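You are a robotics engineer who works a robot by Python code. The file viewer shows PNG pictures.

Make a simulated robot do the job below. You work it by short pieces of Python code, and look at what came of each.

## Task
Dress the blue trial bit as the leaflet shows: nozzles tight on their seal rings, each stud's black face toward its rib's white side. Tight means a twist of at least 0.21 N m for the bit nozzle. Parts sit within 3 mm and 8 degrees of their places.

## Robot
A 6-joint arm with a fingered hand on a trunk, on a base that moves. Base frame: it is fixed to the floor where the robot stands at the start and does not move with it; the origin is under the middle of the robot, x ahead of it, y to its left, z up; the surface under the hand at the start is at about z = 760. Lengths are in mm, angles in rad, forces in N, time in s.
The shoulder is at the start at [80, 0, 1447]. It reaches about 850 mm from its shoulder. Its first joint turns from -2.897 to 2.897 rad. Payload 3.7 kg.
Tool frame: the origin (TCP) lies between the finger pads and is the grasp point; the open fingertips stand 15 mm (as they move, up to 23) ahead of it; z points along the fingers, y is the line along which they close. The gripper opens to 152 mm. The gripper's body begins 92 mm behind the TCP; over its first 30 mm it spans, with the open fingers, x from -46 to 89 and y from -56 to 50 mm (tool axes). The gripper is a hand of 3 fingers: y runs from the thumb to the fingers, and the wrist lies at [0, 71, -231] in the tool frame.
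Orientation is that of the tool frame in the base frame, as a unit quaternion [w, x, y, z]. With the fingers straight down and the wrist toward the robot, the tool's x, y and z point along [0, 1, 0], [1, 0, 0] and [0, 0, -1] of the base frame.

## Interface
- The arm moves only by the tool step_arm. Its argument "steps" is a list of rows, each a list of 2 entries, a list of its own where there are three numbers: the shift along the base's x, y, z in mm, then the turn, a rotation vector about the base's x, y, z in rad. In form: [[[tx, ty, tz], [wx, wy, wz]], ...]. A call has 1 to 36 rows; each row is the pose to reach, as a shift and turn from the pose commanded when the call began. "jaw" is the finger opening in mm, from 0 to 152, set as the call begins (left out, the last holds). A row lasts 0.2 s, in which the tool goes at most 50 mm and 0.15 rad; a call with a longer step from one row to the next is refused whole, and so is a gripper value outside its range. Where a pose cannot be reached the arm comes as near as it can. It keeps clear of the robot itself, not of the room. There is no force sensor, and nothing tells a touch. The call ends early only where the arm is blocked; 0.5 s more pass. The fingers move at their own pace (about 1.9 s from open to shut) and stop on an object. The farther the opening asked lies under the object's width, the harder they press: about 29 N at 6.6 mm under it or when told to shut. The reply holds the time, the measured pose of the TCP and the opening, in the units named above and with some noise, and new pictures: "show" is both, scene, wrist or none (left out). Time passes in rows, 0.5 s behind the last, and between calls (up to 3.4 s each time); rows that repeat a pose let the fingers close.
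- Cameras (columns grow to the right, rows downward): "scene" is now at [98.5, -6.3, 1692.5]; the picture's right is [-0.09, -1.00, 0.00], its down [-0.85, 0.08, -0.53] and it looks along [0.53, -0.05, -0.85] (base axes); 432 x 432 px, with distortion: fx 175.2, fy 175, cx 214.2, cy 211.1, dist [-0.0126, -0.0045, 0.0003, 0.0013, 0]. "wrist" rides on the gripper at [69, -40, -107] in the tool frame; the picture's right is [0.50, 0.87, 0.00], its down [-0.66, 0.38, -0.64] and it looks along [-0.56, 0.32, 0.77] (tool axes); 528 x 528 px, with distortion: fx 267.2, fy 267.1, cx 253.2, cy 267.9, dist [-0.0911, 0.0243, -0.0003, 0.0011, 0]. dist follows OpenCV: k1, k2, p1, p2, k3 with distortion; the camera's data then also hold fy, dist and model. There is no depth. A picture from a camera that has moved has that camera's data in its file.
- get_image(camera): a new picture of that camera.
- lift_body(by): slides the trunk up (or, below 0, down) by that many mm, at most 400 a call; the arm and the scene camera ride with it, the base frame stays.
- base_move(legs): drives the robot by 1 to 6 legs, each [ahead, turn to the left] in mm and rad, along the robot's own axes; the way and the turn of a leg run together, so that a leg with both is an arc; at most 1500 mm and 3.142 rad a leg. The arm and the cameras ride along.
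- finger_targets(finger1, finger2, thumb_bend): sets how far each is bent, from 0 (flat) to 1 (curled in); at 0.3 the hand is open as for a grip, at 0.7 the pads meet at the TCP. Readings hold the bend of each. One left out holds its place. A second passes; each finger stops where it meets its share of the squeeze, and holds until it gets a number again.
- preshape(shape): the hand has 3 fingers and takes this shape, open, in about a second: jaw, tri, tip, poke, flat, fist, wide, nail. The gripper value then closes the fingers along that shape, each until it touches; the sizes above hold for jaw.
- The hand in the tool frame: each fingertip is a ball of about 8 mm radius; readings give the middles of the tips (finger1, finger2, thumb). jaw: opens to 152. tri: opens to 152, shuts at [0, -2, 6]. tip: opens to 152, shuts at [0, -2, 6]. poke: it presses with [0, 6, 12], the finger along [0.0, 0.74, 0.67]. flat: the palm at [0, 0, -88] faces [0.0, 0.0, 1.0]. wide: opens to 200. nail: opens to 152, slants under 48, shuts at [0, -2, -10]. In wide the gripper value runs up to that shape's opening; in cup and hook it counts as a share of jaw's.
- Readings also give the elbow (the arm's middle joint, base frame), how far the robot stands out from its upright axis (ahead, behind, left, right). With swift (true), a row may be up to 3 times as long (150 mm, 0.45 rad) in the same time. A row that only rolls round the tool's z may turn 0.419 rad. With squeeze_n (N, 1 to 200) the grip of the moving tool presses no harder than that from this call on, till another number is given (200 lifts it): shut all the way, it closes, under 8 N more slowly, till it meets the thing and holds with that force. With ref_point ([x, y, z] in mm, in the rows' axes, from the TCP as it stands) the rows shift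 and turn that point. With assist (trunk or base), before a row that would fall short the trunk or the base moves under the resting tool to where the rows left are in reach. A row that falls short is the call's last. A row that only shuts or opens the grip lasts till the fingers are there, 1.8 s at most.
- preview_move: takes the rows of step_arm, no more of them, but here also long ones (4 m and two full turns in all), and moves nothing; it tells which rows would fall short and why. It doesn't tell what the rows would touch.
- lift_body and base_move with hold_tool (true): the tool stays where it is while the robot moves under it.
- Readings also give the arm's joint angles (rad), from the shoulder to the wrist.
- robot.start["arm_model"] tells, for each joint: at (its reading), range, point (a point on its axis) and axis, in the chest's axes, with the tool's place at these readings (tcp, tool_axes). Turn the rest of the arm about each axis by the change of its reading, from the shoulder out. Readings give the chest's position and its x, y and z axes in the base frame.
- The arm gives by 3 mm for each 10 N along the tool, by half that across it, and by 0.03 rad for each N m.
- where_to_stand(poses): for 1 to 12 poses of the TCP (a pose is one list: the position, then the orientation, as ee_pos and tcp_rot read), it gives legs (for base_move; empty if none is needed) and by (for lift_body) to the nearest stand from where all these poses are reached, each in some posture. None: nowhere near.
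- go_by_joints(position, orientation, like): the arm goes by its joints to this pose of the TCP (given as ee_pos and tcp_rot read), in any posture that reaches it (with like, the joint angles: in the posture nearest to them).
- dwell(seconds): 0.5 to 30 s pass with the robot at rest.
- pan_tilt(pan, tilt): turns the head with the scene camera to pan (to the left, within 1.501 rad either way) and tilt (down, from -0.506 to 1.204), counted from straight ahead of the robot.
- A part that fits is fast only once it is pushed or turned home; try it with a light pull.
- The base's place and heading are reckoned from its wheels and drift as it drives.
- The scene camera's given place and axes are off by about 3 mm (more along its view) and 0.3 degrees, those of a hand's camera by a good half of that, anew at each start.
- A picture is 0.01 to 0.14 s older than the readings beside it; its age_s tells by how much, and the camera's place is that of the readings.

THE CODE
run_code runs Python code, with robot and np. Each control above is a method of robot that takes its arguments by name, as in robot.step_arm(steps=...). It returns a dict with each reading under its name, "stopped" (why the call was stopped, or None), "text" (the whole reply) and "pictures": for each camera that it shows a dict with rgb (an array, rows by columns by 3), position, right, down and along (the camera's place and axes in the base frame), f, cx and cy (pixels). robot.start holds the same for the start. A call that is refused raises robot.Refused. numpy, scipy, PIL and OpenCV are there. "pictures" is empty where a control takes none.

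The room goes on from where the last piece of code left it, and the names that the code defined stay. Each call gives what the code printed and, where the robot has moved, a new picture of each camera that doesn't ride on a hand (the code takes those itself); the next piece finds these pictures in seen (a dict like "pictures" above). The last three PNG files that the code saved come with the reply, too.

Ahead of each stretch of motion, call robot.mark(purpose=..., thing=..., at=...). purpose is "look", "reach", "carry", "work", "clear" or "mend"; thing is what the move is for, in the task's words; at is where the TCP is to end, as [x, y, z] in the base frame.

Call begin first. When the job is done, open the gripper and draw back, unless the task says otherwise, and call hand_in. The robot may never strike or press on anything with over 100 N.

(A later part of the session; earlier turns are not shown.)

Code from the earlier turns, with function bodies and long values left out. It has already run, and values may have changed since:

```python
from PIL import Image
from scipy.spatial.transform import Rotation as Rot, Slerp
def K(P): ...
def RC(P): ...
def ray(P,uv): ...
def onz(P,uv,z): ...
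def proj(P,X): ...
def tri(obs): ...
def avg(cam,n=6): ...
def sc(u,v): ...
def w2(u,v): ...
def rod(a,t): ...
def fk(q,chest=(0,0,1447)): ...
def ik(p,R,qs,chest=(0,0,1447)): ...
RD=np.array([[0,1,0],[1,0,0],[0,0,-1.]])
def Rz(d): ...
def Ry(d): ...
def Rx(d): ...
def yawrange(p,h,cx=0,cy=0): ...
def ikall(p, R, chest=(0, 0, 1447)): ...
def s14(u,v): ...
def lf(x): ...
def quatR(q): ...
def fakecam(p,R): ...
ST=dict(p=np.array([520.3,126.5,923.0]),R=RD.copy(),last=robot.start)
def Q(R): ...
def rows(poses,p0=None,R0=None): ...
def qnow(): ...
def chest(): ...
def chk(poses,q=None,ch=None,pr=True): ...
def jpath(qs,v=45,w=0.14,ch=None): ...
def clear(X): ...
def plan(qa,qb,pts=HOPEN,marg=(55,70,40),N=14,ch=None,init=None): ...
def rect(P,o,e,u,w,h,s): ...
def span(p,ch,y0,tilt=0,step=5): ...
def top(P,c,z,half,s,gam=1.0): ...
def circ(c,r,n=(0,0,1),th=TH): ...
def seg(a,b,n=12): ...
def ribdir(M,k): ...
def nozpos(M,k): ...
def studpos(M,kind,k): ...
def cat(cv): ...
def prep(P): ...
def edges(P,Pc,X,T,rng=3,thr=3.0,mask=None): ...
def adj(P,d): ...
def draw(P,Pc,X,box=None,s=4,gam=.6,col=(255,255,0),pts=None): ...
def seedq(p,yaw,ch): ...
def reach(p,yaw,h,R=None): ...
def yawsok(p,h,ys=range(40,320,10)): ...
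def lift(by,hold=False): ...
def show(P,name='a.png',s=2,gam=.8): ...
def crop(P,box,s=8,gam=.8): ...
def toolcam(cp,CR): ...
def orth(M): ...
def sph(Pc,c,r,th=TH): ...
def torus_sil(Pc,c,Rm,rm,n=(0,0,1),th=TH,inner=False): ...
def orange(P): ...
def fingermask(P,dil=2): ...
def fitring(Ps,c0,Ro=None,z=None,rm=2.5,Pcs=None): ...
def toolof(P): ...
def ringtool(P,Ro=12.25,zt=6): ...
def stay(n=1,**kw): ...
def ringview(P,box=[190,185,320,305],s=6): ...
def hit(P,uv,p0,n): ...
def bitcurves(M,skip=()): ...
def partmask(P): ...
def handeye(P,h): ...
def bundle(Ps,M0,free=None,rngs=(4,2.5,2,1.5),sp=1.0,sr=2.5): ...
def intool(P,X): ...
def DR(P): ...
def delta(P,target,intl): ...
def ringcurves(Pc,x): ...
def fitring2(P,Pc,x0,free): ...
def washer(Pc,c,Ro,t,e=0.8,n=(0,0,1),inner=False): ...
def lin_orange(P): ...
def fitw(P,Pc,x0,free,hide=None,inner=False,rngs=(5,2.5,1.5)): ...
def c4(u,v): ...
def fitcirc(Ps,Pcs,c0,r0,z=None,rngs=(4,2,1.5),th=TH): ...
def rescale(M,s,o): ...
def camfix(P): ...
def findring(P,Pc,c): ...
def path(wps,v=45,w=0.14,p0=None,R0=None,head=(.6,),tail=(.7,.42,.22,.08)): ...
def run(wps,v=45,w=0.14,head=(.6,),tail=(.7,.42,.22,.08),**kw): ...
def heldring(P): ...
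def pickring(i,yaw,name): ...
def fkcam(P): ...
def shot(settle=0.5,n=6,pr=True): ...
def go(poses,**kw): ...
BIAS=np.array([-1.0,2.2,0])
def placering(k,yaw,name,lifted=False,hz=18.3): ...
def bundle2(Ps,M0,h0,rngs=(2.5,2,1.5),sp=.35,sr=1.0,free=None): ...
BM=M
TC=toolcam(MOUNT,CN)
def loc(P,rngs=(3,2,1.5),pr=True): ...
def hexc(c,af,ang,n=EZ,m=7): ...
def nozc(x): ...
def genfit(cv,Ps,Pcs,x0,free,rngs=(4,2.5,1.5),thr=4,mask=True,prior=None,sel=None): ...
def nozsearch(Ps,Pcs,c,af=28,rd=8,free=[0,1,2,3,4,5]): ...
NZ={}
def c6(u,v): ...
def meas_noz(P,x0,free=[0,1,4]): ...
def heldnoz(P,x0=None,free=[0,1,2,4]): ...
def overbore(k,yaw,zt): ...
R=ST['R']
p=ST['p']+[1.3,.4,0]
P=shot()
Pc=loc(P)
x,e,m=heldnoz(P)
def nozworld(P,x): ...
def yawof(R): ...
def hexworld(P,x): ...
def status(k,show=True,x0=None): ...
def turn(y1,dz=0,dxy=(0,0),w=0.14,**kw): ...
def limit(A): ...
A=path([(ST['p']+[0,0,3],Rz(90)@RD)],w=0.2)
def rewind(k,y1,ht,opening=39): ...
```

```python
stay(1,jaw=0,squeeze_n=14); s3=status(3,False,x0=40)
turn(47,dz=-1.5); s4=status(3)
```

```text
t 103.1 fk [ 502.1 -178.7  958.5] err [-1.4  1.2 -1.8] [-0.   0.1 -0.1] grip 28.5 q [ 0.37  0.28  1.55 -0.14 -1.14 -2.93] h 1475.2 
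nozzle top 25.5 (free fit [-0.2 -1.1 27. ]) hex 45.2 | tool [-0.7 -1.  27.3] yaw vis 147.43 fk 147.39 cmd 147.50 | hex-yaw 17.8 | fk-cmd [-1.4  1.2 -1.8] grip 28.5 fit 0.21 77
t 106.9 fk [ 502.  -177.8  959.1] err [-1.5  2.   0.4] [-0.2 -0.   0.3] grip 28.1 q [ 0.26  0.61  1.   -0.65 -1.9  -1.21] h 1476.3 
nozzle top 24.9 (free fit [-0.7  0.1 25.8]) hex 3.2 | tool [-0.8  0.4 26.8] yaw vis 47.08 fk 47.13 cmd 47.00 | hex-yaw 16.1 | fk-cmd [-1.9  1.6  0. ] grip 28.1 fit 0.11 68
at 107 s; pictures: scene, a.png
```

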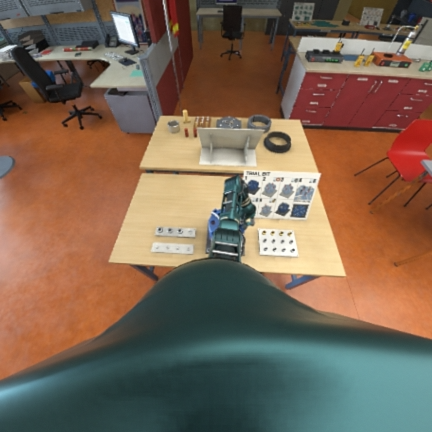

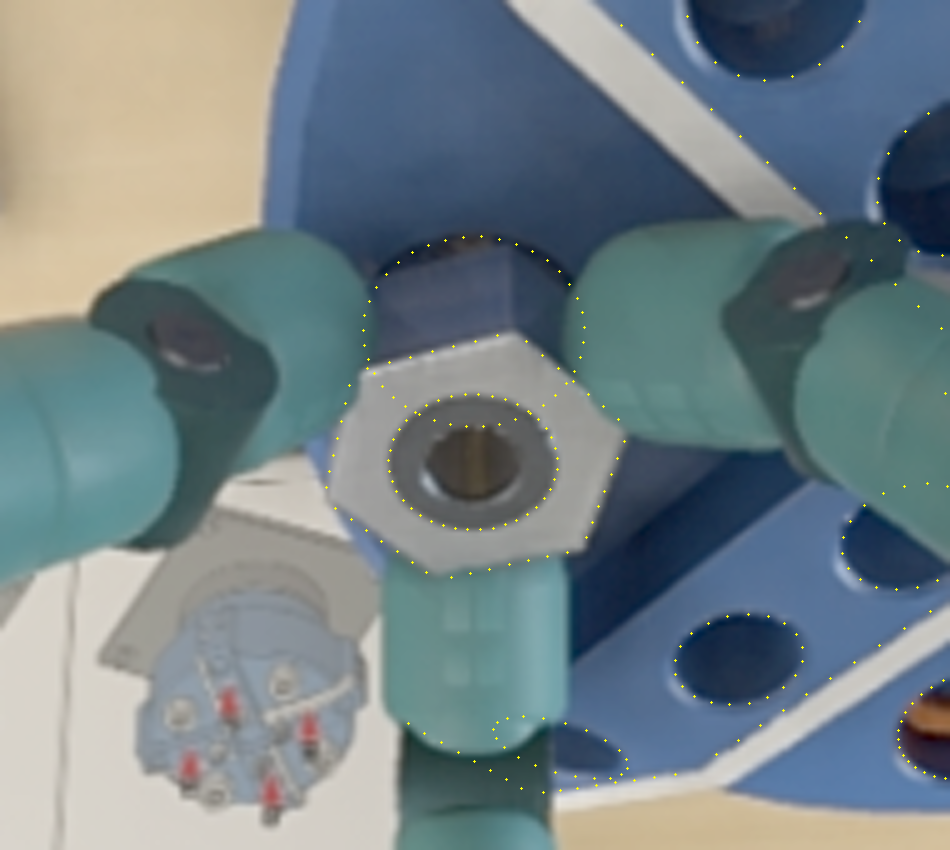

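```python
def gripyaw(hexa,ymax,lead=21,trail=13):
    for y in np.arange(ymax,ymax-61,-1.):
        o=(hexa-y+30)%60-30
        if -trail<=o<=lead: return y
def stroke(k,s,ymax,ymin,sq=14,dz=-1.5):
    y=gripyaw(s['hex'],ymax); rewind(k,y,max(s['top']+2.6,25.6)); stay(1,jaw=0,squeeze_n=sq)
    turn(ymin,dz=dz); s2=status(k,x0=(s['hex']-(y-ymin))%60 if False else None); print('gripped at',y,'hex-yaw then',round((s['hex']-y+30)%60-30,1),'stroke',y-ymin); return s2
s5=stroke(3,s4,147.5,45)
```

```text
t 111.1 fk [ 501.5 -179.1  960.4] err [-2.   0.8 -0. ] [ 0.2  0.1 -0. ] grip 36.9 q [ 0.34  0.29  1.53 -0.3  -1.19 -2.68] h 1476.5 
t 112.2 fk [ 501.6 -178.9  960.4] err [-1.9  0.9 -0. ] [ 0.3  0.  -0.1] grip 22.1 q [ 0.34  0.29  1.53 -0.3  -1.19 -2.68] h 1476.5 
t 115.3 fk [ 501.6 -178.2  960.4] err [-1.9  1.7  1.5] [ 0.1  0.3 -0.4] grip 21.9 q [ 0.26  0.62  0.97 -0.63 -1.92 -1.17] h 1477.5 
nozzle top 24.6 (free fit [-0.5  0.1 25.3]) hex 36.0 | tool [-0.9  0.4 27.3] yaw vis 44.58 fk 44.71 cmd 45.00 | hex-yaw -8.6 | fk-cmd [-2.   1.7  1. ] grip 21.9 fit 0.13 59
gripped at 135.5 hex-yaw then -12.3 stroke 90.5
at 116 s; pictures: scene, a.png
```

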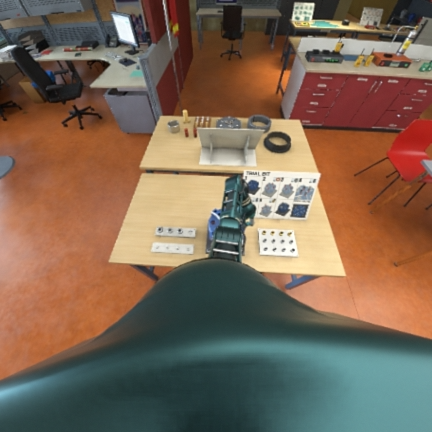

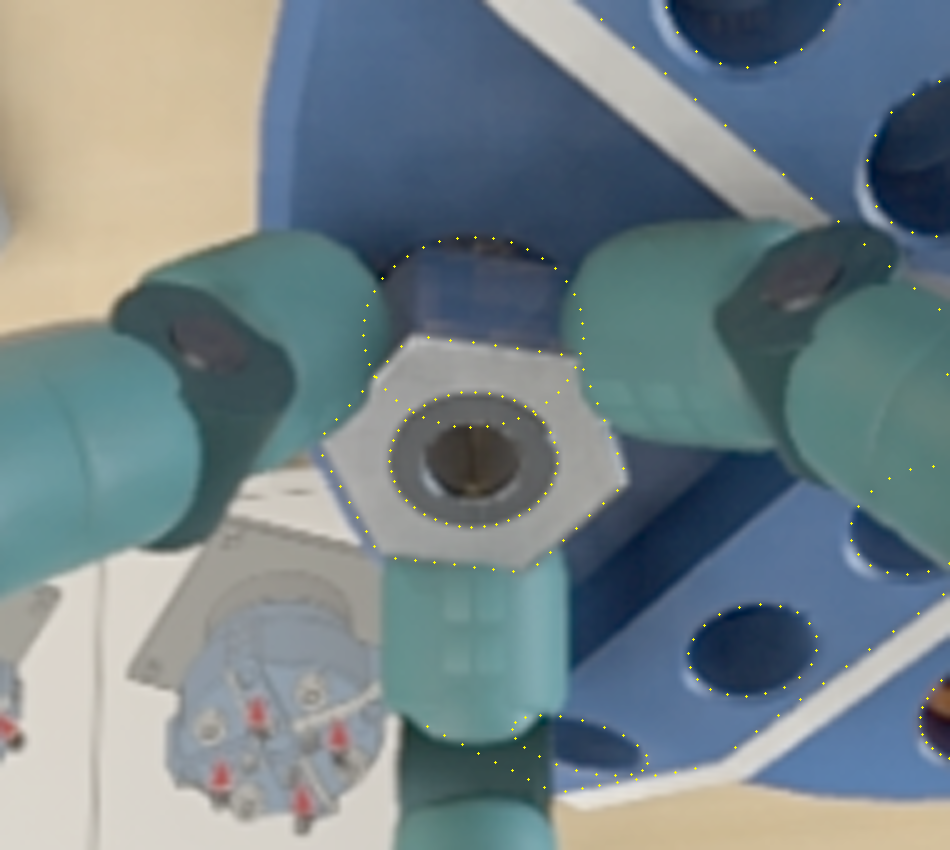

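```python
def stroke(k,s,ymax,ymin,sq=14,dz=-1.0):
    y=gripyaw(s['hex'],ymax); rewind(k,y,max(s['top']+1.5,25.6)); stay(1,jaw=0,squeeze_n=sq)
    turn(ymin,dz=dz); s2=status(k); o=(s['hex']-y+30)%60-30; o2=(s2['hex']-s2['yaw']+30)%60-30
    s2['slip']=o2-o; s2['lag']=s2['yaw']-ymin
    print('gripped at',y,'hex-yaw then',round(o,1),'stroke',y-ymin,'slip',round(o2-o,1),'lag',round(s2['lag'],2)); return s2
s6=stroke(3,s5,147.5,45)
```

```text
t 119.5 fk [ 502.3 -178.8  959.8] err [-1.2  1.1  0.8] [ 0.1  0.2 -0.1] grip 40.0 q [ 0.37  0.28  1.55 -0.14 -1.14 -2.93] h 1477.5 
t 120.6 fk [ 502.4 -178.6  958.9] err [-1.1  1.3 -0.1] [ 0.2  0.1 -0.2] grip 25.4 q [ 0.37  0.28  1.55 -0.14 -1.14 -2.92] h 1476.6 
t 124.3 fk [ 501.5 -178.1  957.9] err [-2.   1.8 -0.1] [-0.1  0.1 -0. ] grip 24.6 q [ 0.26  0.62  0.97 -0.64 -1.91 -1.17] h 1476.6 
nozzle top 24.0 (free fit [-0.8  0.1 25.1]) hex 51.8 | tool [-0.5  0.4 25.7] yaw vis 44.98 fk 45.06 cmd 45.00 | hex-yaw 6.8 | fk-cmd [-1.5  1.8 -0.2] grip 24.6 fit 0.1 64
gripped at 147.5 hex-yaw then 8.5 stroke 102.5 slip -1.7 lag -0.02
at 125 s; pictures: scene, a.png
```

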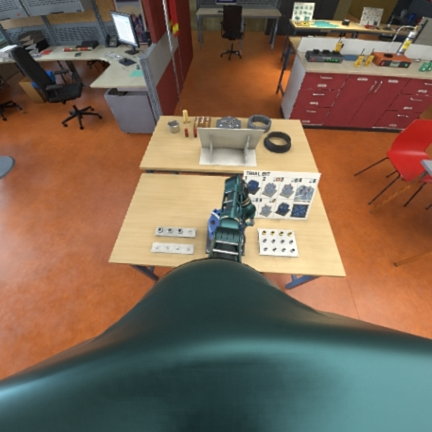

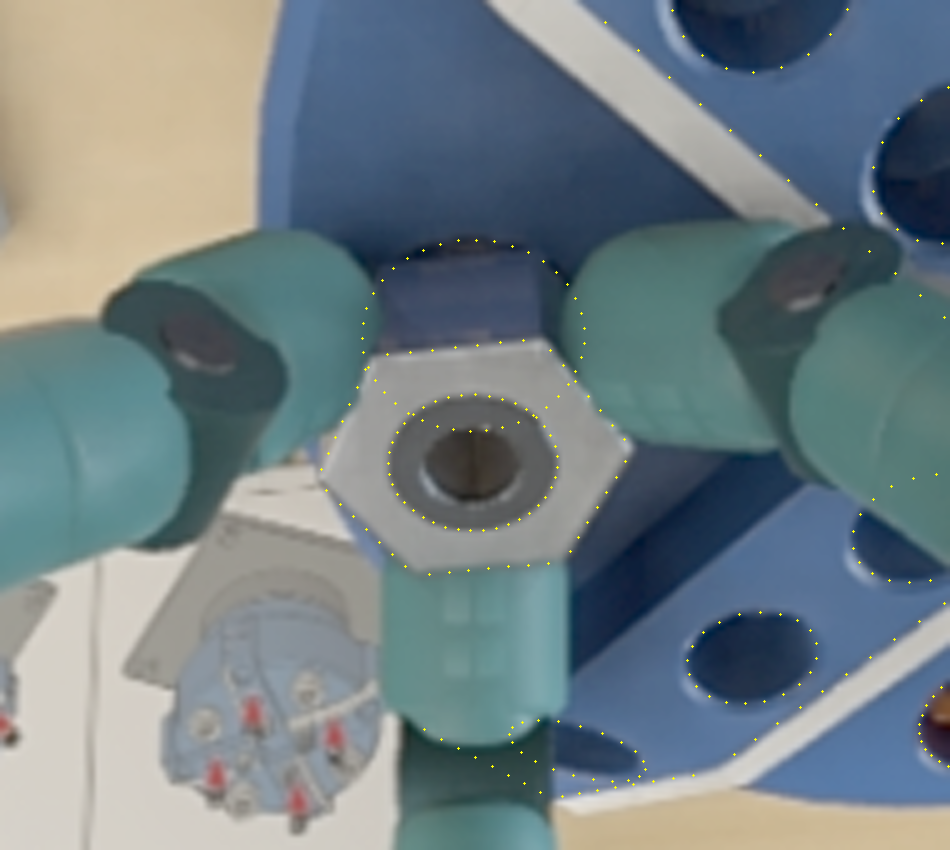

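```python
s=s6
for i in range(3):
    s=stroke(3,s,147.5,45)
    if s['slip']>3 or s['lag']>0.55: break
```

```text
t 127.8 fk [ 500.9 -178.2  959. ] err [-2.6  1.6  0.4] [-0.3  0.2  0.1] grip 39.4 q [ 0.3   0.31  1.5  -0.44 -1.25 -2.46] h 1476.6 
t 128.9 fk [ 500.9 -177.9  958.3] err [-2.6  2.  -0.2] [-0.1  0.1 -0.1] grip 25.6 q [ 0.3   0.31  1.5  -0.44 -1.25 -2.45] h 1476.6 
t 131.8 fk [ 501.2 -176.8  957.7] err [-2.3  3.1  0.2] [-0.1  0.   0. ] grip 25.8 q [ 0.26  0.61  0.98 -0.63 -1.92 -1.17] h 1476.6 
nozzle top 23.8 (free fit [-0.5  0.1 24.5]) hex 36.2 | tool [-0.9  0.9 26. ] yaw vis 44.98 fk 45.12 cmd 45.00 | hex-yaw -8.8 | fk-cmd [-1.9  3.1  0.6] grip 25.6 fit 0.15 62
gripped at 124.5 hex-yaw then -12.7 stroke 79.5 slip 3.9 lag -0.02
at 132 s; pictures: scene, a.png
```

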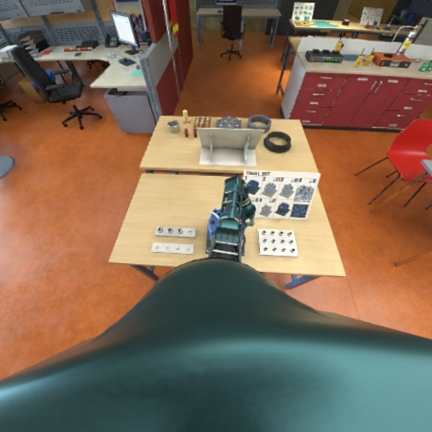

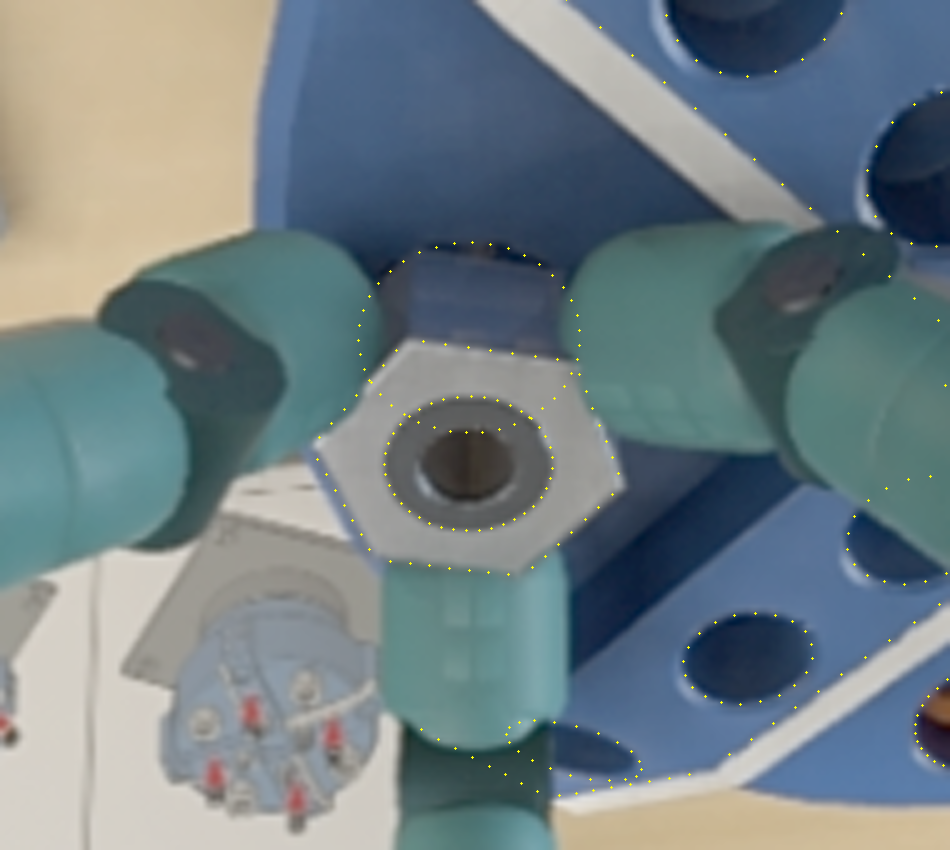

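```python
def gripyaw(hexa,ymax,lead=24,trail=20):
    for y in np.arange(ymax,ymax-61,-1.):
        o=(hexa-y+30)%60-30
        if -trail<=o<=lead: return y
def stroke(k,s,ymax,ymin,sq=14,dz=-1.0):
    y=gripyaw(s['hex'],ymax); rewind(k,y,max(s['top']+1.5,25.4)); stay(1,jaw=0,squeeze_n=sq)
    turn(ymin,dz=dz); s2=status(k); o=(s['hex']-y+30)%60-30; o2=(s2['hex']-s2['yaw']+30)%60-30
    s2['slip']=o2-o; s2['lag']=s2['yaw']-ymin; s2['res']=(o2-o>2.5 and o2-o>-o*.5+2) or o2-o<-8 or s2['lag']>0.55
    s2['tot']=s.get('tot',0)+y-ymin-(o2-o)
    print('>> gripped at',y,'hex-yaw then',round(o,1),'stroke',y-ymin,'slip',round(o2-o,1),'lag',round(s2['lag'],2),'total',round(s2['tot'])); return s2
s['tot']=467
for i in range(3):
    s=stroke(3,s,147.5,45)
    if s['res']: break
```

```text
t 135.8 fk [ 502.  -178.6  957.5] err [-1.5  1.3 -0.9] [-0.1  0.2 -0.2] grip 38.6 q [ 0.36  0.28  1.54 -0.15 -1.14 -2.92] h 1476.6 
t 137.5 fk [ 502.5 -178.5  958.1] err [-1.   1.4 -0.3] [-0.1  0.1 -0.2] grip 22.6 q [ 0.36  0.28  1.54 -0.15 -1.14 -2.92] h 1476.6 
t 140.8 fk [ 501.1 -178.4  957.2] err [-2.4  1.4 -0.2] [-0.2 -0.   0.1] grip 23.9 q [ 0.26  0.61  0.98 -0.64 -1.91 -1.17] h 1476.2 
nozzle top 23.3 (free fit [-0.8  0.2 24.4]) hex 51.8 | tool [-0.8  0.2 24.6] yaw vis 44.94 fk 45.06 cmd 45.00 | hex-yaw 6.8 | fk-cmd [-2.1  1.7 -0.3] grip 23.9 fit 0.14 65
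>> gripped at 147.5 hex-yaw then 8.7 stroke 102.5 slip -1.9 lag -0.06 total 571
t 145.0 fk [ 501.1 -178.2  959.4] err [-2.4  1.6  1.1] [-0.2 -0.1  0. ] grip 39.4 q [ 0.32  0.29  1.52 -0.36 -1.21 -2.59] h 1477.4 
t 146.1 fk [ 501.3 -178.6  959.3] err [-2.2  1.2  1. ] [-0.3 -0.2 -0.1] grip 26.9 q [ 0.32  0.29  1.52 -0.36 -1.2  -2.59] h 1477.4 
t 149.2 fk [ 501.7 -178.   959.2] err [-1.8  1.8  1.9] [-0.2 -0.1 -0.3] grip 26.8 q [ 0.26  0.62  0.98 -0.63 -1.92 -1.16] h 1477.4 
nozzle top 22.9 (free fit [-0.4  0.  23.5]) hex 30.6 | tool [-1.1  0.7 25.7] yaw vis 44.82 fk 44.83 cmd 45.00 | hex-yaw -14.3 | fk-cmd [-2.2  2.   1.4] grip 26.8 fit 0.2 66
>> gripped at 131.5 hex-yaw then -19.7 stroke 86.5 slip 5.5 lag -0.18 total 652
t 153.3 fk [ 501.6 -177.7  958.7] err [-1.9  2.2  0.4] [0.1 0.1 0.2] grip 39.4 q [ 0.37  0.27  1.55 -0.14 -1.14 -2.93] h 1477.4 
t 154.8 fk [ 502.  -178.2  958.9] err [-1.5  1.7  0.5] [0.  0.  0.1] grip 25.0 q [ 0.37  0.27  1.55 -0.14 -1.14 -2.93] h 1477.4 
t 158.3 fk [ 501.2 -178.6  959.4] err [-2.3  1.3  2.1] [-0.1 -0.1  0. ] grip 24.4 q [ 0.26  0.61  0.98 -0.63 -1.91 -1.17] h 1477.9 
nozzle top 22.6 (free fit [-0.6  0.1 23.4]) hex 47.8 | tool [-0.5  0.  25.2] yaw vis 45.16 fk 45.16 cmd 45.00 | hex-yaw 2.7 | fk-cmd [-2.   1.3  2. ] grip 24.3 fit 0.11 61
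>> gripped at 147.5 hex-yaw then 3.1 stroke 102.5 slip -0.4 lag 0.16 total 755
at 159 s; pictures: scene, a.png
```

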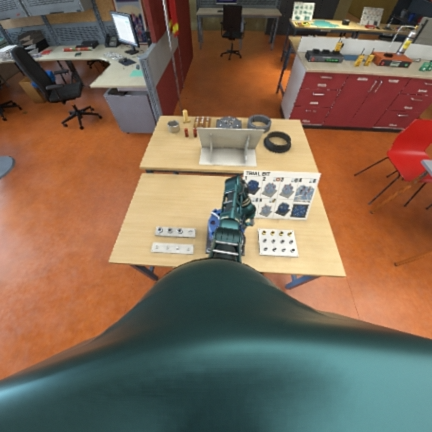

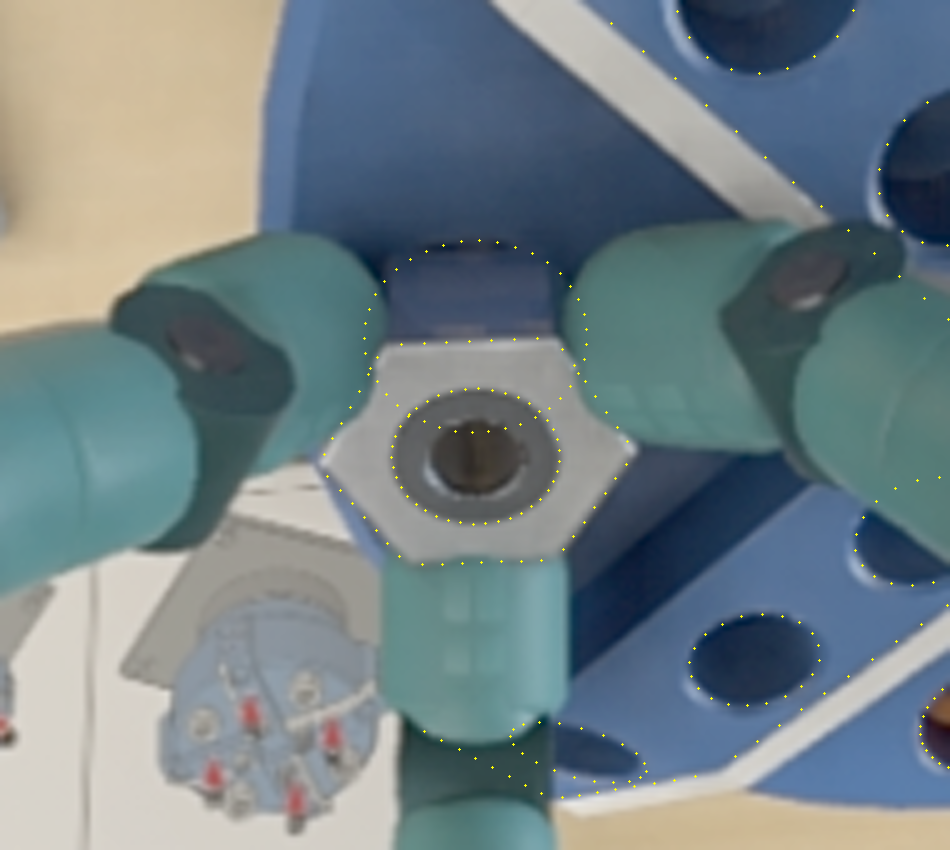

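```python
for i in range(4):
    s=stroke(3,s,147.5,45,dz=-.5)
    if s['res']: break
```

```text
t 162.3 fk [ 500.9 -177.2  957.8] err [-2.6  2.6 -0.6] [0.2 0.2 0.1] grip 38.5 q [ 0.37  0.27  1.55 -0.14 -1.14 -2.93] h 1476.8 
t 163.6 fk [ 501.1 -177.7  956.8] err [-2.4  2.1 -1.5] [0.1 0.1 0.1] grip 27.8 q [ 0.37  0.27  1.55 -0.14 -1.14 -2.93] h 1476.8 
t 167.1 fk [ 502.2 -178.9  958.4] err [-1.3  1.   0.6] [-0.1 -0.2 -0.2] grip 26.3 q [ 0.26  0.62  0.97 -0.63 -1.91 -1.16] h 1477.6 
nozzle top 22.0 (free fit [-0.7  0.1 23. ]) hex 0.1 | tool [-0.2  0.3 24.6] yaw vis 44.73 fk 44.79 cmd 45.00 | hex-yaw 15.4 | fk-cmd [-1.8  1.1  0.1] grip 26.4 fit 0.13 66
>> gripped at 147.5 hex-yaw then 20.3 stroke 102.5 slip -4.9 lag -0.27 total 863
t 171.0 fk [ 501.1 -178.4  958. ] err [-2.4  1.5 -0.3] [-0.1  0.4  0.2] grip 38.7 q [ 0.34  0.28  1.53 -0.25 -1.17 -2.76] h 1476.9 
t 172.9 fk [ 502.  -177.8  958.7] err [-1.5  2.1  0.4] [-0.1  0.2  0.1] grip 26.7 q [ 0.34  0.28  1.54 -0.26 -1.17 -2.76] h 1476.9 
t 176.2 fk [ 501.  -177.8  958.5] err [-2.5  2.   0.7] [-0.1 -0.   0.1] grip 26.7 q [ 0.26  0.61  0.98 -0.64 -1.91 -1.17] h 1477.4 
nozzle top 21.8 (free fit [-0.4  0.  22.3]) hex 32.0 | tool [-0.6  0.3 25.2] yaw vis 45.16 fk 45.21 cmd 45.00 | hex-yaw -13.2 | fk-cmd [-2.1  2.   1.1] grip 26.7 fit 0.15 63
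>> gripped at 139.5 hex-yaw then -19.4 stroke 94.5 slip 6.2 lag 0.16 total 951
t 180.5 fk [ 502.4 -178.3  959.7] err [-1.1  1.6  1.4] [ 0.1  0.  -0.1] grip 39.3 q [ 0.37  0.28  1.55 -0.14 -1.14 -2.93] h 1477.5 
t 182.4 fk [ 502.4 -179.2  958.4] err [-1.1  0.7  0.1] [ 0.1 -0.1 -0.1] grip 23.2 q [ 0.37  0.28  1.55 -0.14 -1.14 -2.93] h 1475.6 
t 185.9 fk [ 502.  -178.1  959.4] err [-1.5  1.8  1.6] [-0.1  0.1  0.1] grip 24.5 q [ 0.26  0.62  0.97 -0.64 -1.91 -1.17] h 1477.4 
nozzle top 21.4 (free fit [-0.3 -0.  21.8]) hex 48.0 | tool [-0.4 -0.3 26. ] yaw vis 45.23 fk 45.28 cmd 45.00 | hex-yaw 2.7 | fk-cmd [-1.2  1.7  1.5] grip 24.5 fit 0.16 66
>> gripped at 147.5 hex-yaw then 4.5 stroke 102.5 slip -1.7 lag 0.23 total 1055
t 190.0 fk [ 501.  -177.9  958.6] err [-2.5  1.9  0.2] [-0.1  0.1 -0.2] grip 40.1 q [ 0.36  0.27  1.55 -0.15 -1.14 -2.92] h 1477.4 
t 191.1 fk [ 502.1 -178.3  959. ] err [-1.4  1.6  0.6] [-0.1  0.  -0.2] grip 28.0 q [ 0.36  0.27  1.55 -0.15 -1.14 -2.92] h 1477.4 
t 194.6 fk [ 501.1 -178.6  957.9] err [-2.4  1.3  0. ] [-0.1 -0.2 -0. ] grip 27.0 q [ 0.26  0.61  0.98 -0.63 -1.91 -1.17] h 1476.6 
nozzle top 20.8 (free fit [-0.7  0.1 21.8]) hex 1.8 | tool [-1.   0.1 25. ] yaw vis 45.06 fk 45.07 cmd 45.00 | hex-yaw 16.7 | fk-cmd [-2.3  1.3 -0.2] grip 27.5 fit 0.11 69
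>> gripped at 147.5 hex-yaw then 20.5 stroke 102.5 slip -3.8 lag 0.06 total 1162
at 195 s; pictures: scene, a.png
```

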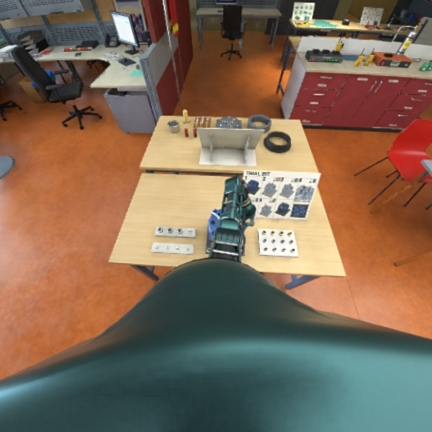

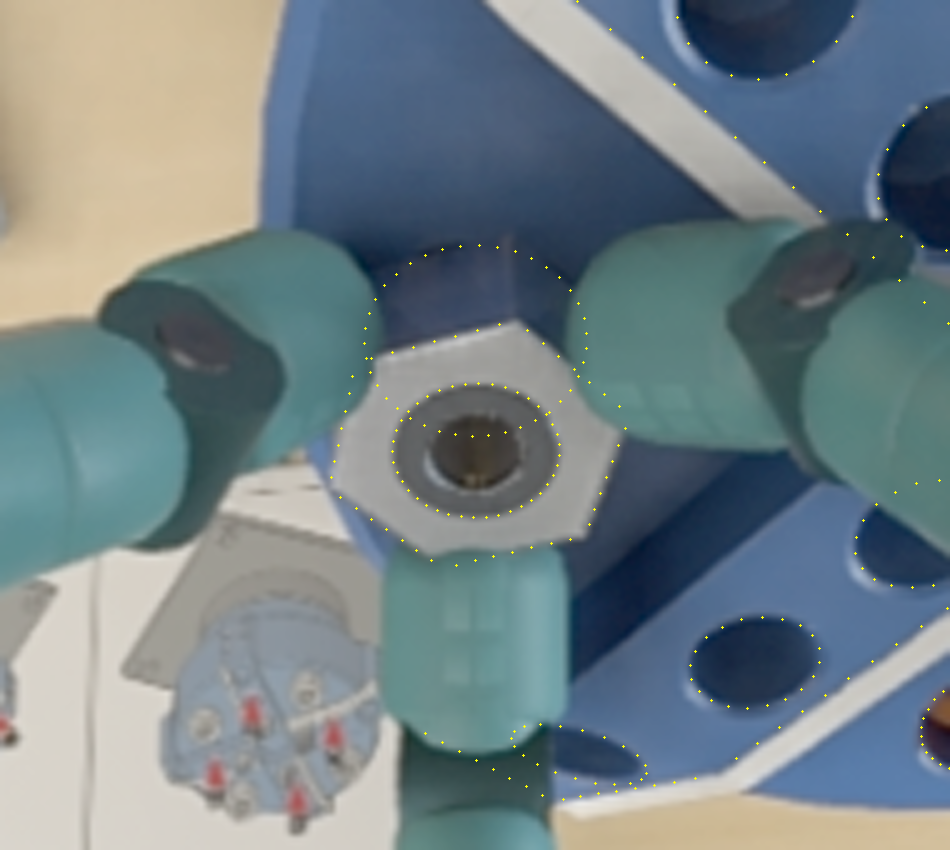

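```python
def stroke(k,s,ymax,ymin,sq=14,dz=-.5,hmin=24.3):
    y=gripyaw(s['hex'],ymax); rewind(k,y,max(s['top']+1.5,hmin)); stay(1,jaw=0,squeeze_n=sq)
    turn(ymin,dz=dz); s2=status(k); o=(s['hex']-y+30)%60-30; o2=(s2['hex']-s2['yaw']+30)%60-30
    s2['slip']=o2-o; s2['lag']=s2['yaw']-ymin; s2['res']=(o2-o>2.5 and o2-o>-o*.5+2) or o2-o<-8 or s2['lag']>0.55
    s2['tot']=s.get('tot',0)+y-ymin-(o2-o)
    print('>> gripped at',y,'hex-yaw then',round(o,1),'stroke',y-ymin,'slip',round(o2-o,1),'lag',round(s2['lag'],2),'total',round(s2['tot'])); return s2
for i in range(3):
    s=stroke(3,s,147.5,45)
    if s['res']: break
```

```text
t 198.7 fk [ 501.2 -178.6  957.7] err [-2.3  1.3  0.5] [-0.1  0.2  0.2] grip 38.6 q [ 0.35  0.28  1.54 -0.22 -1.16 -2.8 ] h 1476.7 
t 199.7 fk [ 501.7 -178.3  957.5] err [-1.8  1.6  0.3] [ 0.  0. -0.] grip 27.7 q [ 0.35  0.28  1.54 -0.22 -1.16 -2.8 ] h 1476.7 
t 202.8 fk [ 501.6 -178.4  957.1] err [-1.9  1.5  0.3] [ 0.  -0.2  0.2] grip 27.1 q [ 0.26  0.61  0.97 -0.63 -1.91 -1.17] h 1477.0 
nozzle top 20.5 (free fit [-0.3 -0.  20.9]) hex 32.7 | tool [-0.6  0.7 24.4] yaw vis 45.06 fk 45.08 cmd 45.00 | hex-yaw -12.4 | fk-cmd [-2.8  1.8 -0.2] grip 27.1 fit 0.16 65
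>> gripped at 141.5 hex-yaw then -19.7 stroke 96.5 slip 7.4 lag 0.06 total 1251
t 206.7 fk [ 501.6 -178.8  957.7] err [-1.9  1.1  0.4] [-0.1 -0.   0.1] grip 38.3 q [ 0.37  0.27  1.55 -0.14 -1.13 -2.93] h 1476.8 
t 207.8 fk [ 501.4 -178.6  957.3] err [-2.1  1.3  0. ] [-0.1 -0.1  0. ] grip 24.4 q [ 0.37  0.27  1.55 -0.14 -1.13 -2.93] h 1476.8 
t 211.1 fk [ 501.2 -177.8  957.1] err [-2.3  2.1  0.3] [-0.1 -0.   0.2] grip 24.2 q [ 0.26  0.61  0.97 -0.63 -1.91 -1.17] h 1476.8 
nozzle top 20.1 (free fit [-0.5  0.  20.7]) hex 49.4 | tool [-1.   0.9 24.2] yaw vis 45.05 fk 45.12 cmd 45.00 | hex-yaw 4.4 | fk-cmd [-2.1  1.9  0.3] grip 24.2 fit 0.11 64
>> gripped at 147.5 hex-yaw then 5.2 stroke 102.5 slip -0.8 lag 0.05 total 1354
t 215.1 fk [ 502.8 -179.1  958.7] err [-0.7  0.7  1.5] [-0.2 -0.   0. ] grip 37.9 q [ 0.37  0.28  1.55 -0.14 -1.14 -2.93] h 1476.8 
t 216.4 fk [ 502.  -179.2  957.6] err [-1.5  0.7  0.4] [-0.2  0.  -0.1] grip 25.7 q [ 0.37  0.27  1.54 -0.14 -1.13 -2.93] h 1476.8 
t 219.9 fk [ 500.9 -176.5  956.3] err [-2.6  3.4 -0.4] [ 0.2 -0.2  0.4] grip 26.6 q [ 0.26  0.61  0.98 -0.63 -1.91 -1.17] h 1476.5 
nozzle top 20.0 (free fit [-0.3  0.  20.4]) hex 20.8 | tool [-1.9  2.3 24.6] yaw vis 45.28 fk 45.17 cmd 45.00 | hex-yaw -24.5 | fk-cmd [-2.6  2.9 -0.1] grip 26.7 fit 0.2 69
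>> gripped at 147.5 hex-yaw then 21.9 stroke 102.5 slip -46.4 lag 0.28 total 1503
at 220 s; pictures: scene, a.png
```

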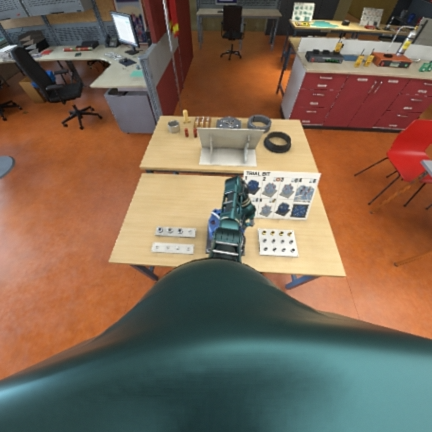

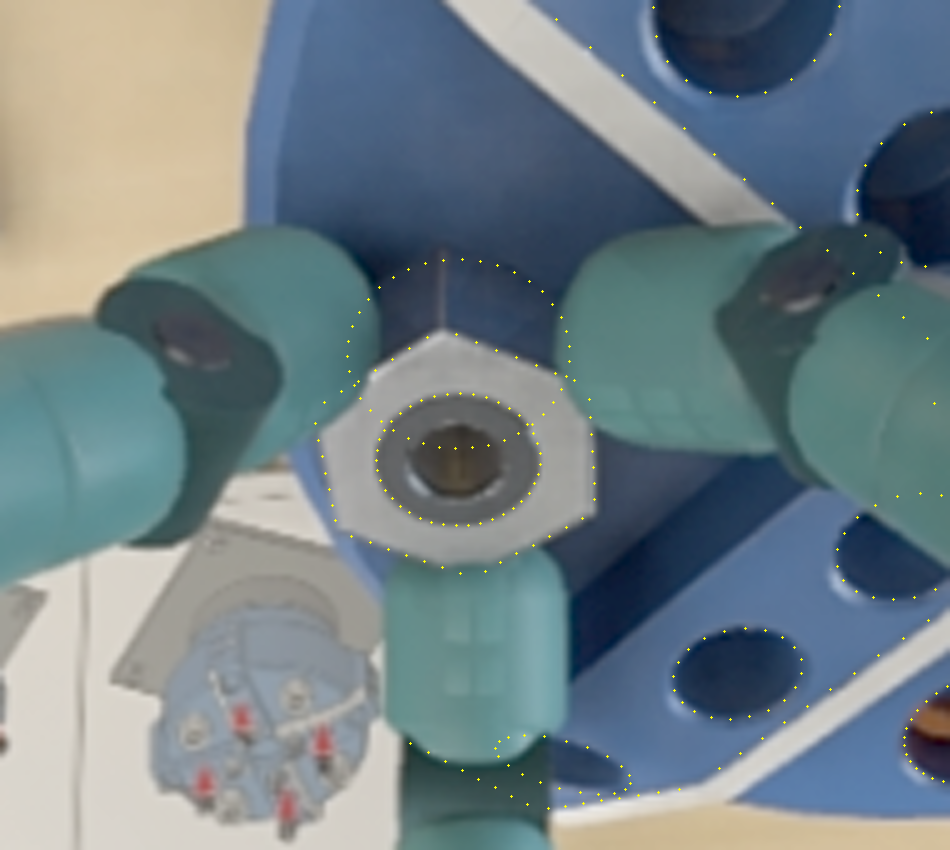

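```python
def rewind(k,y1,ht,opening=39):
    y0=yawof(ST['R']); p=ST['p'].copy(); n=nozpos(BM,k)
    pe=np.r_[n[:2]-BIAS[:2],n[2]+ht]; up=n[2]+max(ht+6.5,32.5); mid=lambda f:np.r_[p[:2]+(pe-p)[:2]*f,up]
    A=[(np.r_[p[:2],p[2]+2.5],ST['R'])]
    A+=path([(mid(.1),Rz(y0+(y1-y0)*.04)@RD),(mid(.5),Rz((y0+y1)/2)@RD),(mid(.9),Rz(y0+(y1-y0)*.92)@RD),(pe,Rz(y1)@RD)],w=0.145,v=6,p0=A[-1][0],R0=A[-1][1],head=(),tail=(.6,.25))
    e,m,q=chk(A,pr=False); assert e<1,(e,m)
    r=go(A,jaw=opening); assert not r['stopped']
BIAS=np.array([-1.6,1.8,0])
rewind(3,146,22.0,opening=38); stay(1,jaw=0,squeeze_n=28); a=status(3,False)
turn(136,w=.06); b=status(3,False)
turn(126,w=.06); c=status(3)
```

```text
t 224.0 fk [ 501.  -178.   956.2] err [-3.1  1.5  1.3] [-0.2  0.2  0.1] grip 38.9 q [ 0.36  0.27  1.54 -0.17 -1.13 -2.89] h 1477.9 
t 225.1 fk [ 501.2 -177.7  956.1] err [-2.9  1.8  1.2] [-0.1  0.1 -0.1] grip 22.9 q [ 0.36  0.27  1.54 -0.17 -1.13 -2.89] h 1477.8 
nozzle top 19.9 (free fit [-0.2 -1.1 21.4]) hex 20.6 | tool [-0.9 -0.1 22.3] yaw vis 145.88 fk 145.88 cmd 146.00 | hex-yaw -5.3 | fk-cmd [-2.7  1.5  1.1] grip 23.0 fit 0.18 63
t 227.4 fk [ 502.  -177.8  956.1] err [-2.1  1.6  1.2] [-0.   0.2  0.9] grip 23.1 q [ 0.33  0.29  1.52 -0.29 -1.17 -2.7 ] h 1477.9 
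nozzle top 19.7 (free fit [-0.3 -1.4 21.7]) hex 16.9 | tool [-0.5 -0.2 22.3] yaw vis 136.92 fk 136.87 cmd 136.00 | hex-yaw 0.0 | fk-cmd [-2.3  1.7  1.1] grip 23.1 fit 0.16 63
t 229.8 fk [ 501.8 -177.1  954.9] err [-2.3  2.4 -0. ] [0.2 0.2 1.2] grip 23.1 q [ 0.31  0.3   1.49 -0.4  -1.23 -2.5 ] h 1476.6 
nozzle top 19.8 (free fit [-0.3 -1.1 21.3]) hex 9.4 | tool [-0.1 -0.1 22.4] yaw vis 127.29 fk 127.28 cmd 126.00 | hex-yaw 2.1 | fk-cmd [-1.9  2.2  0.2] grip 23.1 fit 0.17 62
at 230 s; pictures: scene, a.png
```

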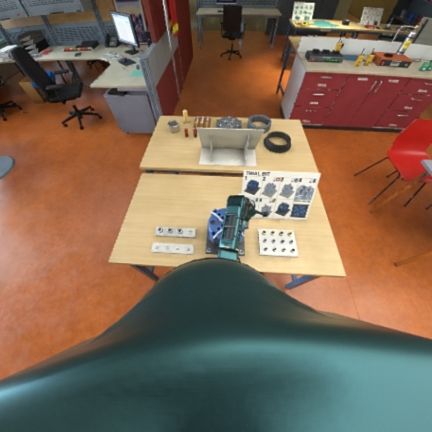

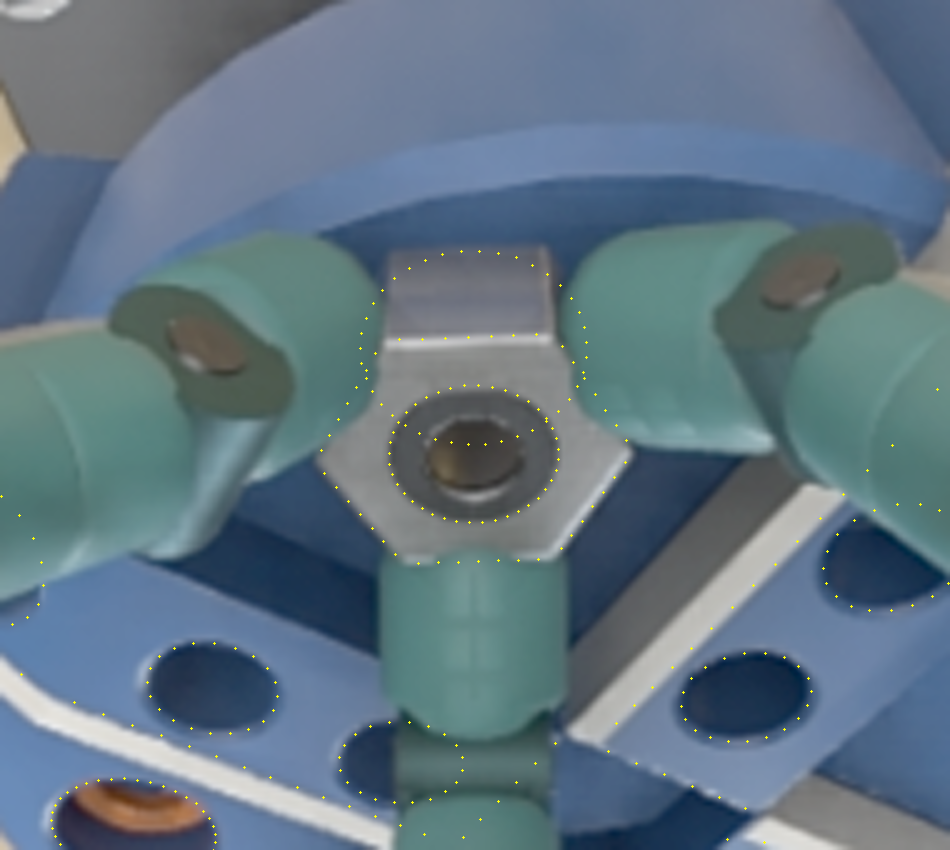

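```python
AF,RDK=28.05,8.58; ZN=794.6; NL=29.5
def meas_noz(P,x0,free=[0,1,4]):
    x,e,n=genfit(lambda x:circ(x[:3],x[3]),[P],[P],np.r_[x0[:3],RDK],[0,1],rngs=(7,4,2))
    return genfit(nozc,[P],[P],np.r_[x[:3],AF,x0[4],RDK,0,0],free,rngs=(3,2,1.5))
def heldnoz(P,x0=None,free=[0,1,2,4]):
    x0=np.array([0,0,2.5,AF,30,RDK,0,0.]) if x0 is None else x0
    x,e,n=genfit(lambda x:circ(x[:3],x[3]),[P],[TC],np.r_[x0[:3],RDK],[0,1],rngs=(6,4,2),mask=False)
    return genfit(nozc,[P],[TC],np.r_[x[:3],x0[3:]],free,rngs=(3,2,1.5),mask=False)
def picknoz(i,yaw,h,name,prev):
    c=np.r_[NZ[i][:2],ZN]; R=Rz(yaw)@RD; p=ST['p'].copy(); by=h-ST['last']['chest position'][2]; pre=c-BIAS+[0,0,3+26-by]; Rm=Slerp([0,1],Rot.from_matrix([ST['R'],R]))
    robot.mark(purpose='clear',thing=prev,at=(p+[0,0,30]).round().tolist())
    A=[(p+[0,0,1.5],ST['R'])]+path([(p+[0,0,30],ST['R']),([p[0]+(pre[0]-p[0])*.5,max(p[1]+50,20),max(992,pre[2]+5)],Rm(.5).as_matrix()),(pre,R)],p0=p+[0,0,1.5],head=(.2,.5))
    e,m,q=chk(A,pr=False); assert e<1,(e,m)
    robot.mark(purpose='reach',thing=name,at=(c+[0,0,3]).round().tolist())
    r=go(A,jaw=41); assert not r['stopped']; lift(round(by,1))
    P=shot(); P['d']=np.zeros(6); x,e,n=meas_noz(P,np.r_[c,28,NZ[i][4]]); d=delta(P,x[:3],[0,0,3]); print(x[:5],e,n,'move',d); assert n>50 and np.linalg.norm(d[:2])<8
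    run([(ST['p']+[d[0],d[1],d[2]*.6],R),(ST['p']+d,R)],v=14,tail=(.6,.25))
    P=shot(0); P['d']=np.zeros(6); x,e,n=meas_noz(P,x); d=delta(P,x[:3],[0,0,3]); print(x[:5],e,n,'left',d)
    if np.linalg.norm(d[:2])>2.5 or abs(d[2])>1.8: go([(ST['p']+d*.8,R)],jaw=36)
    stay(1,jaw=0,squeeze_n=12); P2=shot(0)
    Image.fromarray(np.hstack([draw(P,P,nozc(x)[0],box=[185,180,325,320],s=5,gam=.8),crop(P2,[185,180,325,320],5)])).save('a.png')
for k in range(3): print(k,[(h,yawsok(nozpos(BM,k)+[0,0,30],h,range(30,175,2))) for h in(1478,1460,1445,1430)])
picknoz(2,174,1350,'nozzle 2','nozzle 1')
```

```text
0 [(1478, [[68, 158]]), (1460, [[60, 158]]), (1445, [[54, 158]]), (1430, [[48, 158]])]
1 [(1478, [[62, 166]]), (1460, [[70, 166]]), (1445, [[76, 166]]), (1430, [[80, 166]])]
2 [(1478, [[70, 156], [174, 174]]), (1460, [[74, 156]]), (1445, [[78, 156]]), (1430, [[82, 154]])]
t 233.6 fk [565.3 158.6 952.6] err [-2.4  2.4  2.3] [-0.2  0.1 -0.1] grip 41.0 q [-0.38  0.46  1.22 -0.35 -1.08 -2.58] h 1477.2 
t 235.7 lift: chest 1477.2 -> 1350.2 pos [565.6, 160.1, 826.4] err [-2.1  4.   2.8] None
shot 64 fk [565.9 159.9 826.4] fk-cmd [-1.8  3.8  2.8] grip 41.0 tips [[25.0, 13.6, 6.5], [-24.5, 14.3, 6.2], [0.0, -28.1, 5.9]]
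[565.876 158.886 794.6    28.05   -5.338] 0.17 64 move [  0.017  -1.024 -28.757]
t 238.0 fk [565.  159.6 796.5] err [-2.7  4.5  1.6] [-0.1  0.  -0.1] grip 41.0 q [-0.39  0.47  1.1  -0.38 -0.97 -2.53] h 1350.2 
shot 65 fk [565.  159.6 796.5] fk-cmd [-2.7  4.5  1.6] grip 41.0 tips [[25.0, 13.6, 6.5], [-24.5, 14.3, 6.2], [0.0, -28.1, 5.9]]
[565.994 158.727 794.6    28.05   -4.344] 0.22 66 left [ 1.033 -0.85   1.14 ]
t 239.3 fk [565.2 159.7 796.5] err [-2.5  4.6  1.7] [-0.1 -0.  -0. ] grip 26.0 q [-0.39  0.47  1.1  -0.38 -0.97 -2.53] h 1350.2 
shot 66 fk [565.2 159.7 796.5] fk-cmd [-2.5  4.6  1.7] grip 26.0 tips [[16.5, 9.9, 6.3], [-15.9, 8.7, 5.7], [0.4, -20.5, 6.1]]
at 239 s; pictures: scene, a.png
```

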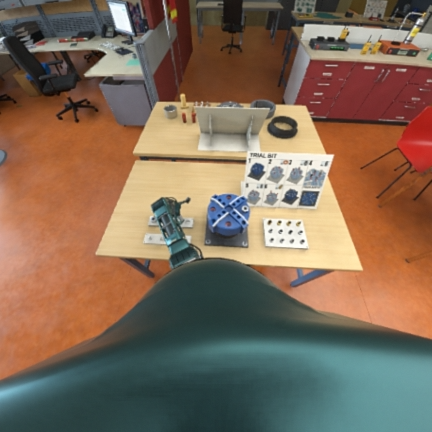

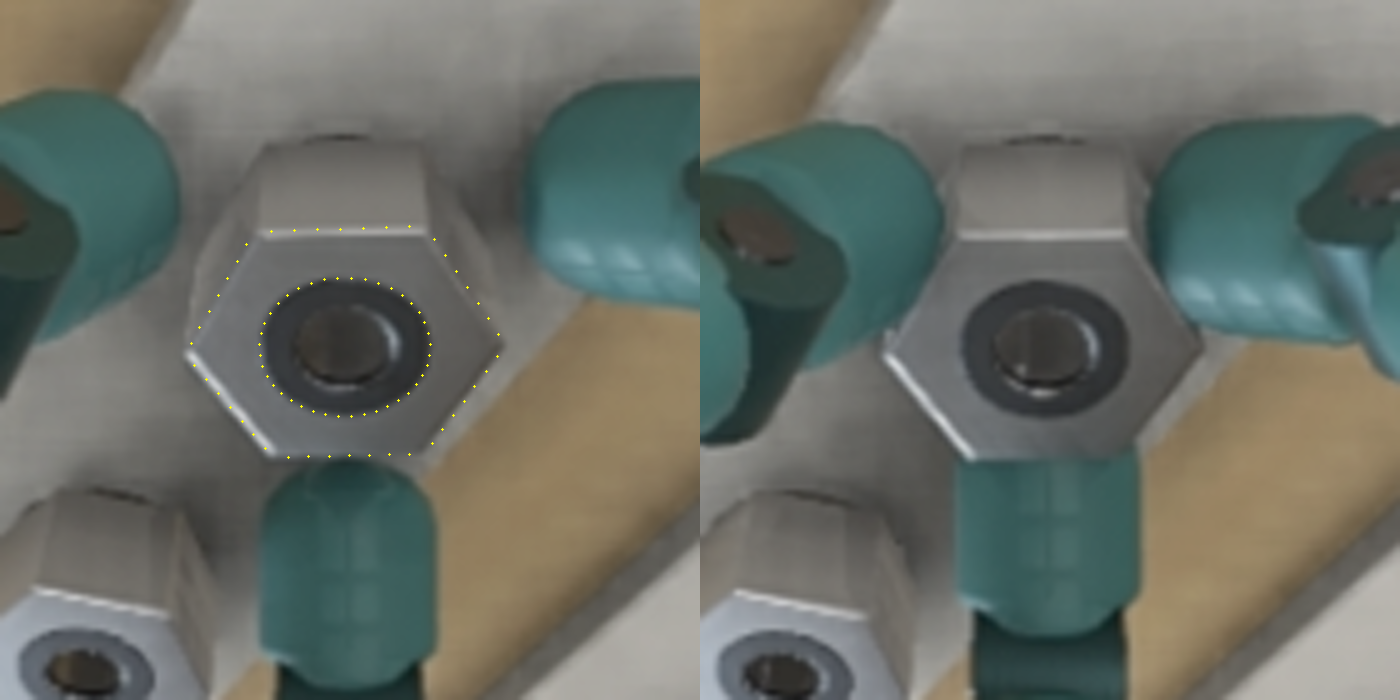

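```python
def setnoz(k,yaw,h,name):
    n=nozpos(BM,k); robot.mark(purpose='carry',thing=name,at=(n+[0,0,27]).round().tolist())
    lift(round(h-ST['last']['chest position'][2],1))
    R=Rz(yaw)@RD; p=ST['p'].copy(); pre=n-BIAS+[0,0,2+NL+7]; Rm=Slerp([0,1],Rot.from_matrix([ST['R'],R])); zt=max(BM['zr']+2+NL+16,pre[2]+8)
    run([([p[0]+(pre[0]-p[0])*.4,50,zt],Rm(.5).as_matrix()),([pre[0],pre[1]+12,zt-4],Rm(.96).as_matrix()),(pre,R)])
    P=shot(); Pc=loc(P); x,e,m=heldnoz(P); print('held',x[:5],e,m); x2,e2,m2=heldnoz(P,x,[0,1,2,4,6,7]); print('tilt',np.degrees(x2[6:8]))
    assert m>50 and np.abs(x2[6:8]).max()<.07
    d=delta(P,n+[0,0,25.5-1.6],x[:3]); print('move',d); assert np.linalg.norm(d[:2])<6
    p=ST['p']+[d[0],d[1],0]; go([(p+[0,0,d[2]*f],R) for f in(.2,.45,.7,.88,.97,1)])
    return status(k)
def status(k,show=True,settle=.5):
    P=shot(settle,pr=False); Pc=loc(P,pr=False); n=nozpos(BM,k); best=None
    for a in (0,15,30,45):
        for z in(20,23,26,29):
            x,e,m=genfit(nozc,[P],[Pc],np.r_[n[:2],n[2]+z,AF,a,RDK,0,0],[2,4],rngs=(3,2),mask=False)
            if best is None or m>best[2]: best=(x,e,m)
    x,e,m=genfit(nozc,[P],[Pc],best[0],[0,1,2,4],rngs=(2,1.5),mask=False)
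    v=(x[:3]-Pc['position']); v/=np.linalg.norm(v); t=((n-x[:3])[:2]@v[:2])/(v[:2]@v[:2]); c=x[:3]+v*t
    tp,tR=toolof(Pc); y=yawof(tR); yf=yawof(toolof(P)[1]); yc=yawof(ST['R'])
    print('nozzle top %.1f (free %s) hex %.1f | tool %s yaw vis %.2f fk %.2f cmd %.2f | fk-cmd %s grip %.1f fit %s %d'%(c[2]-n[2],(x[:3]-n).round(1),x[4]%60,(tp-n).round(1),y,yf,yc,(toolof(P)[0]-ST['p']).round(1),ST['last']['grip_width'],e,m))
    if show: Image.fromarray(draw(P,Pc,np.vstack([cat(bitcurves(BM))[0],nozc(x)[0]]),box=[160,160,350,330],s=4)).save('a.png')
    return dict(P=P,top=c[2]-n[2],hex=x[4]%60,tool=tp-n,yaw=y,x=x,free=x[:3]-n)
s=setnoz(0,157,1432,'nozzle 2')
```

```text
t 240.9 lift: chest 1350.2 -> 1431.8 pos [567.1, 159.9, 877.8] err [-0.6  4.8  1.2] None
t 243.5 fk [ 584.1 -116.1  972.9] err [-2.6  3.8  1.5] [0. 0. 0.] grip 24.2 q [ 0.2   0.48  1.44 -0.14 -1.24 -2.94] h 1431.7 
shot 67 fk [ 583.4 -116.5  972.6] fk-cmd [-3.2  3.4  1.1] grip 24.1 tips [[16.5, 9.9, 6.3], [-15.8, 8.8, 6.5], [0.2, -20.6, 6.5]]
loc [0.37 0.15 0.52 0.   0.26 0.36] med 0.23 inl 224 / 291
held [ 0.755 -1.31   1.2   28.05  28.733] 0.21 71
tilt [-1.389  0.204]
move [  0.424  -0.533 -15.058]
t 245.7 fk [ 583.9 -117.3  959.5] err [-3.1  3.2  3.1] [-0.   0.2  0. ] grip 24.1 q [ 0.2   0.48  1.4  -0.14 -1.19 -2.93] h 1432.4 
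nozzle top 25.8 (free [-0.1 -0.  25.8]) hex 38.5 | tool [-0.8  0.9 27. ] yaw vis 157.01 fk 156.99 cmd 157.00 | fk-cmd [-3.2  2.9  3.1] grip 24.1 fit 0.19 69
at 246 s; pictures: scene, a.png
```

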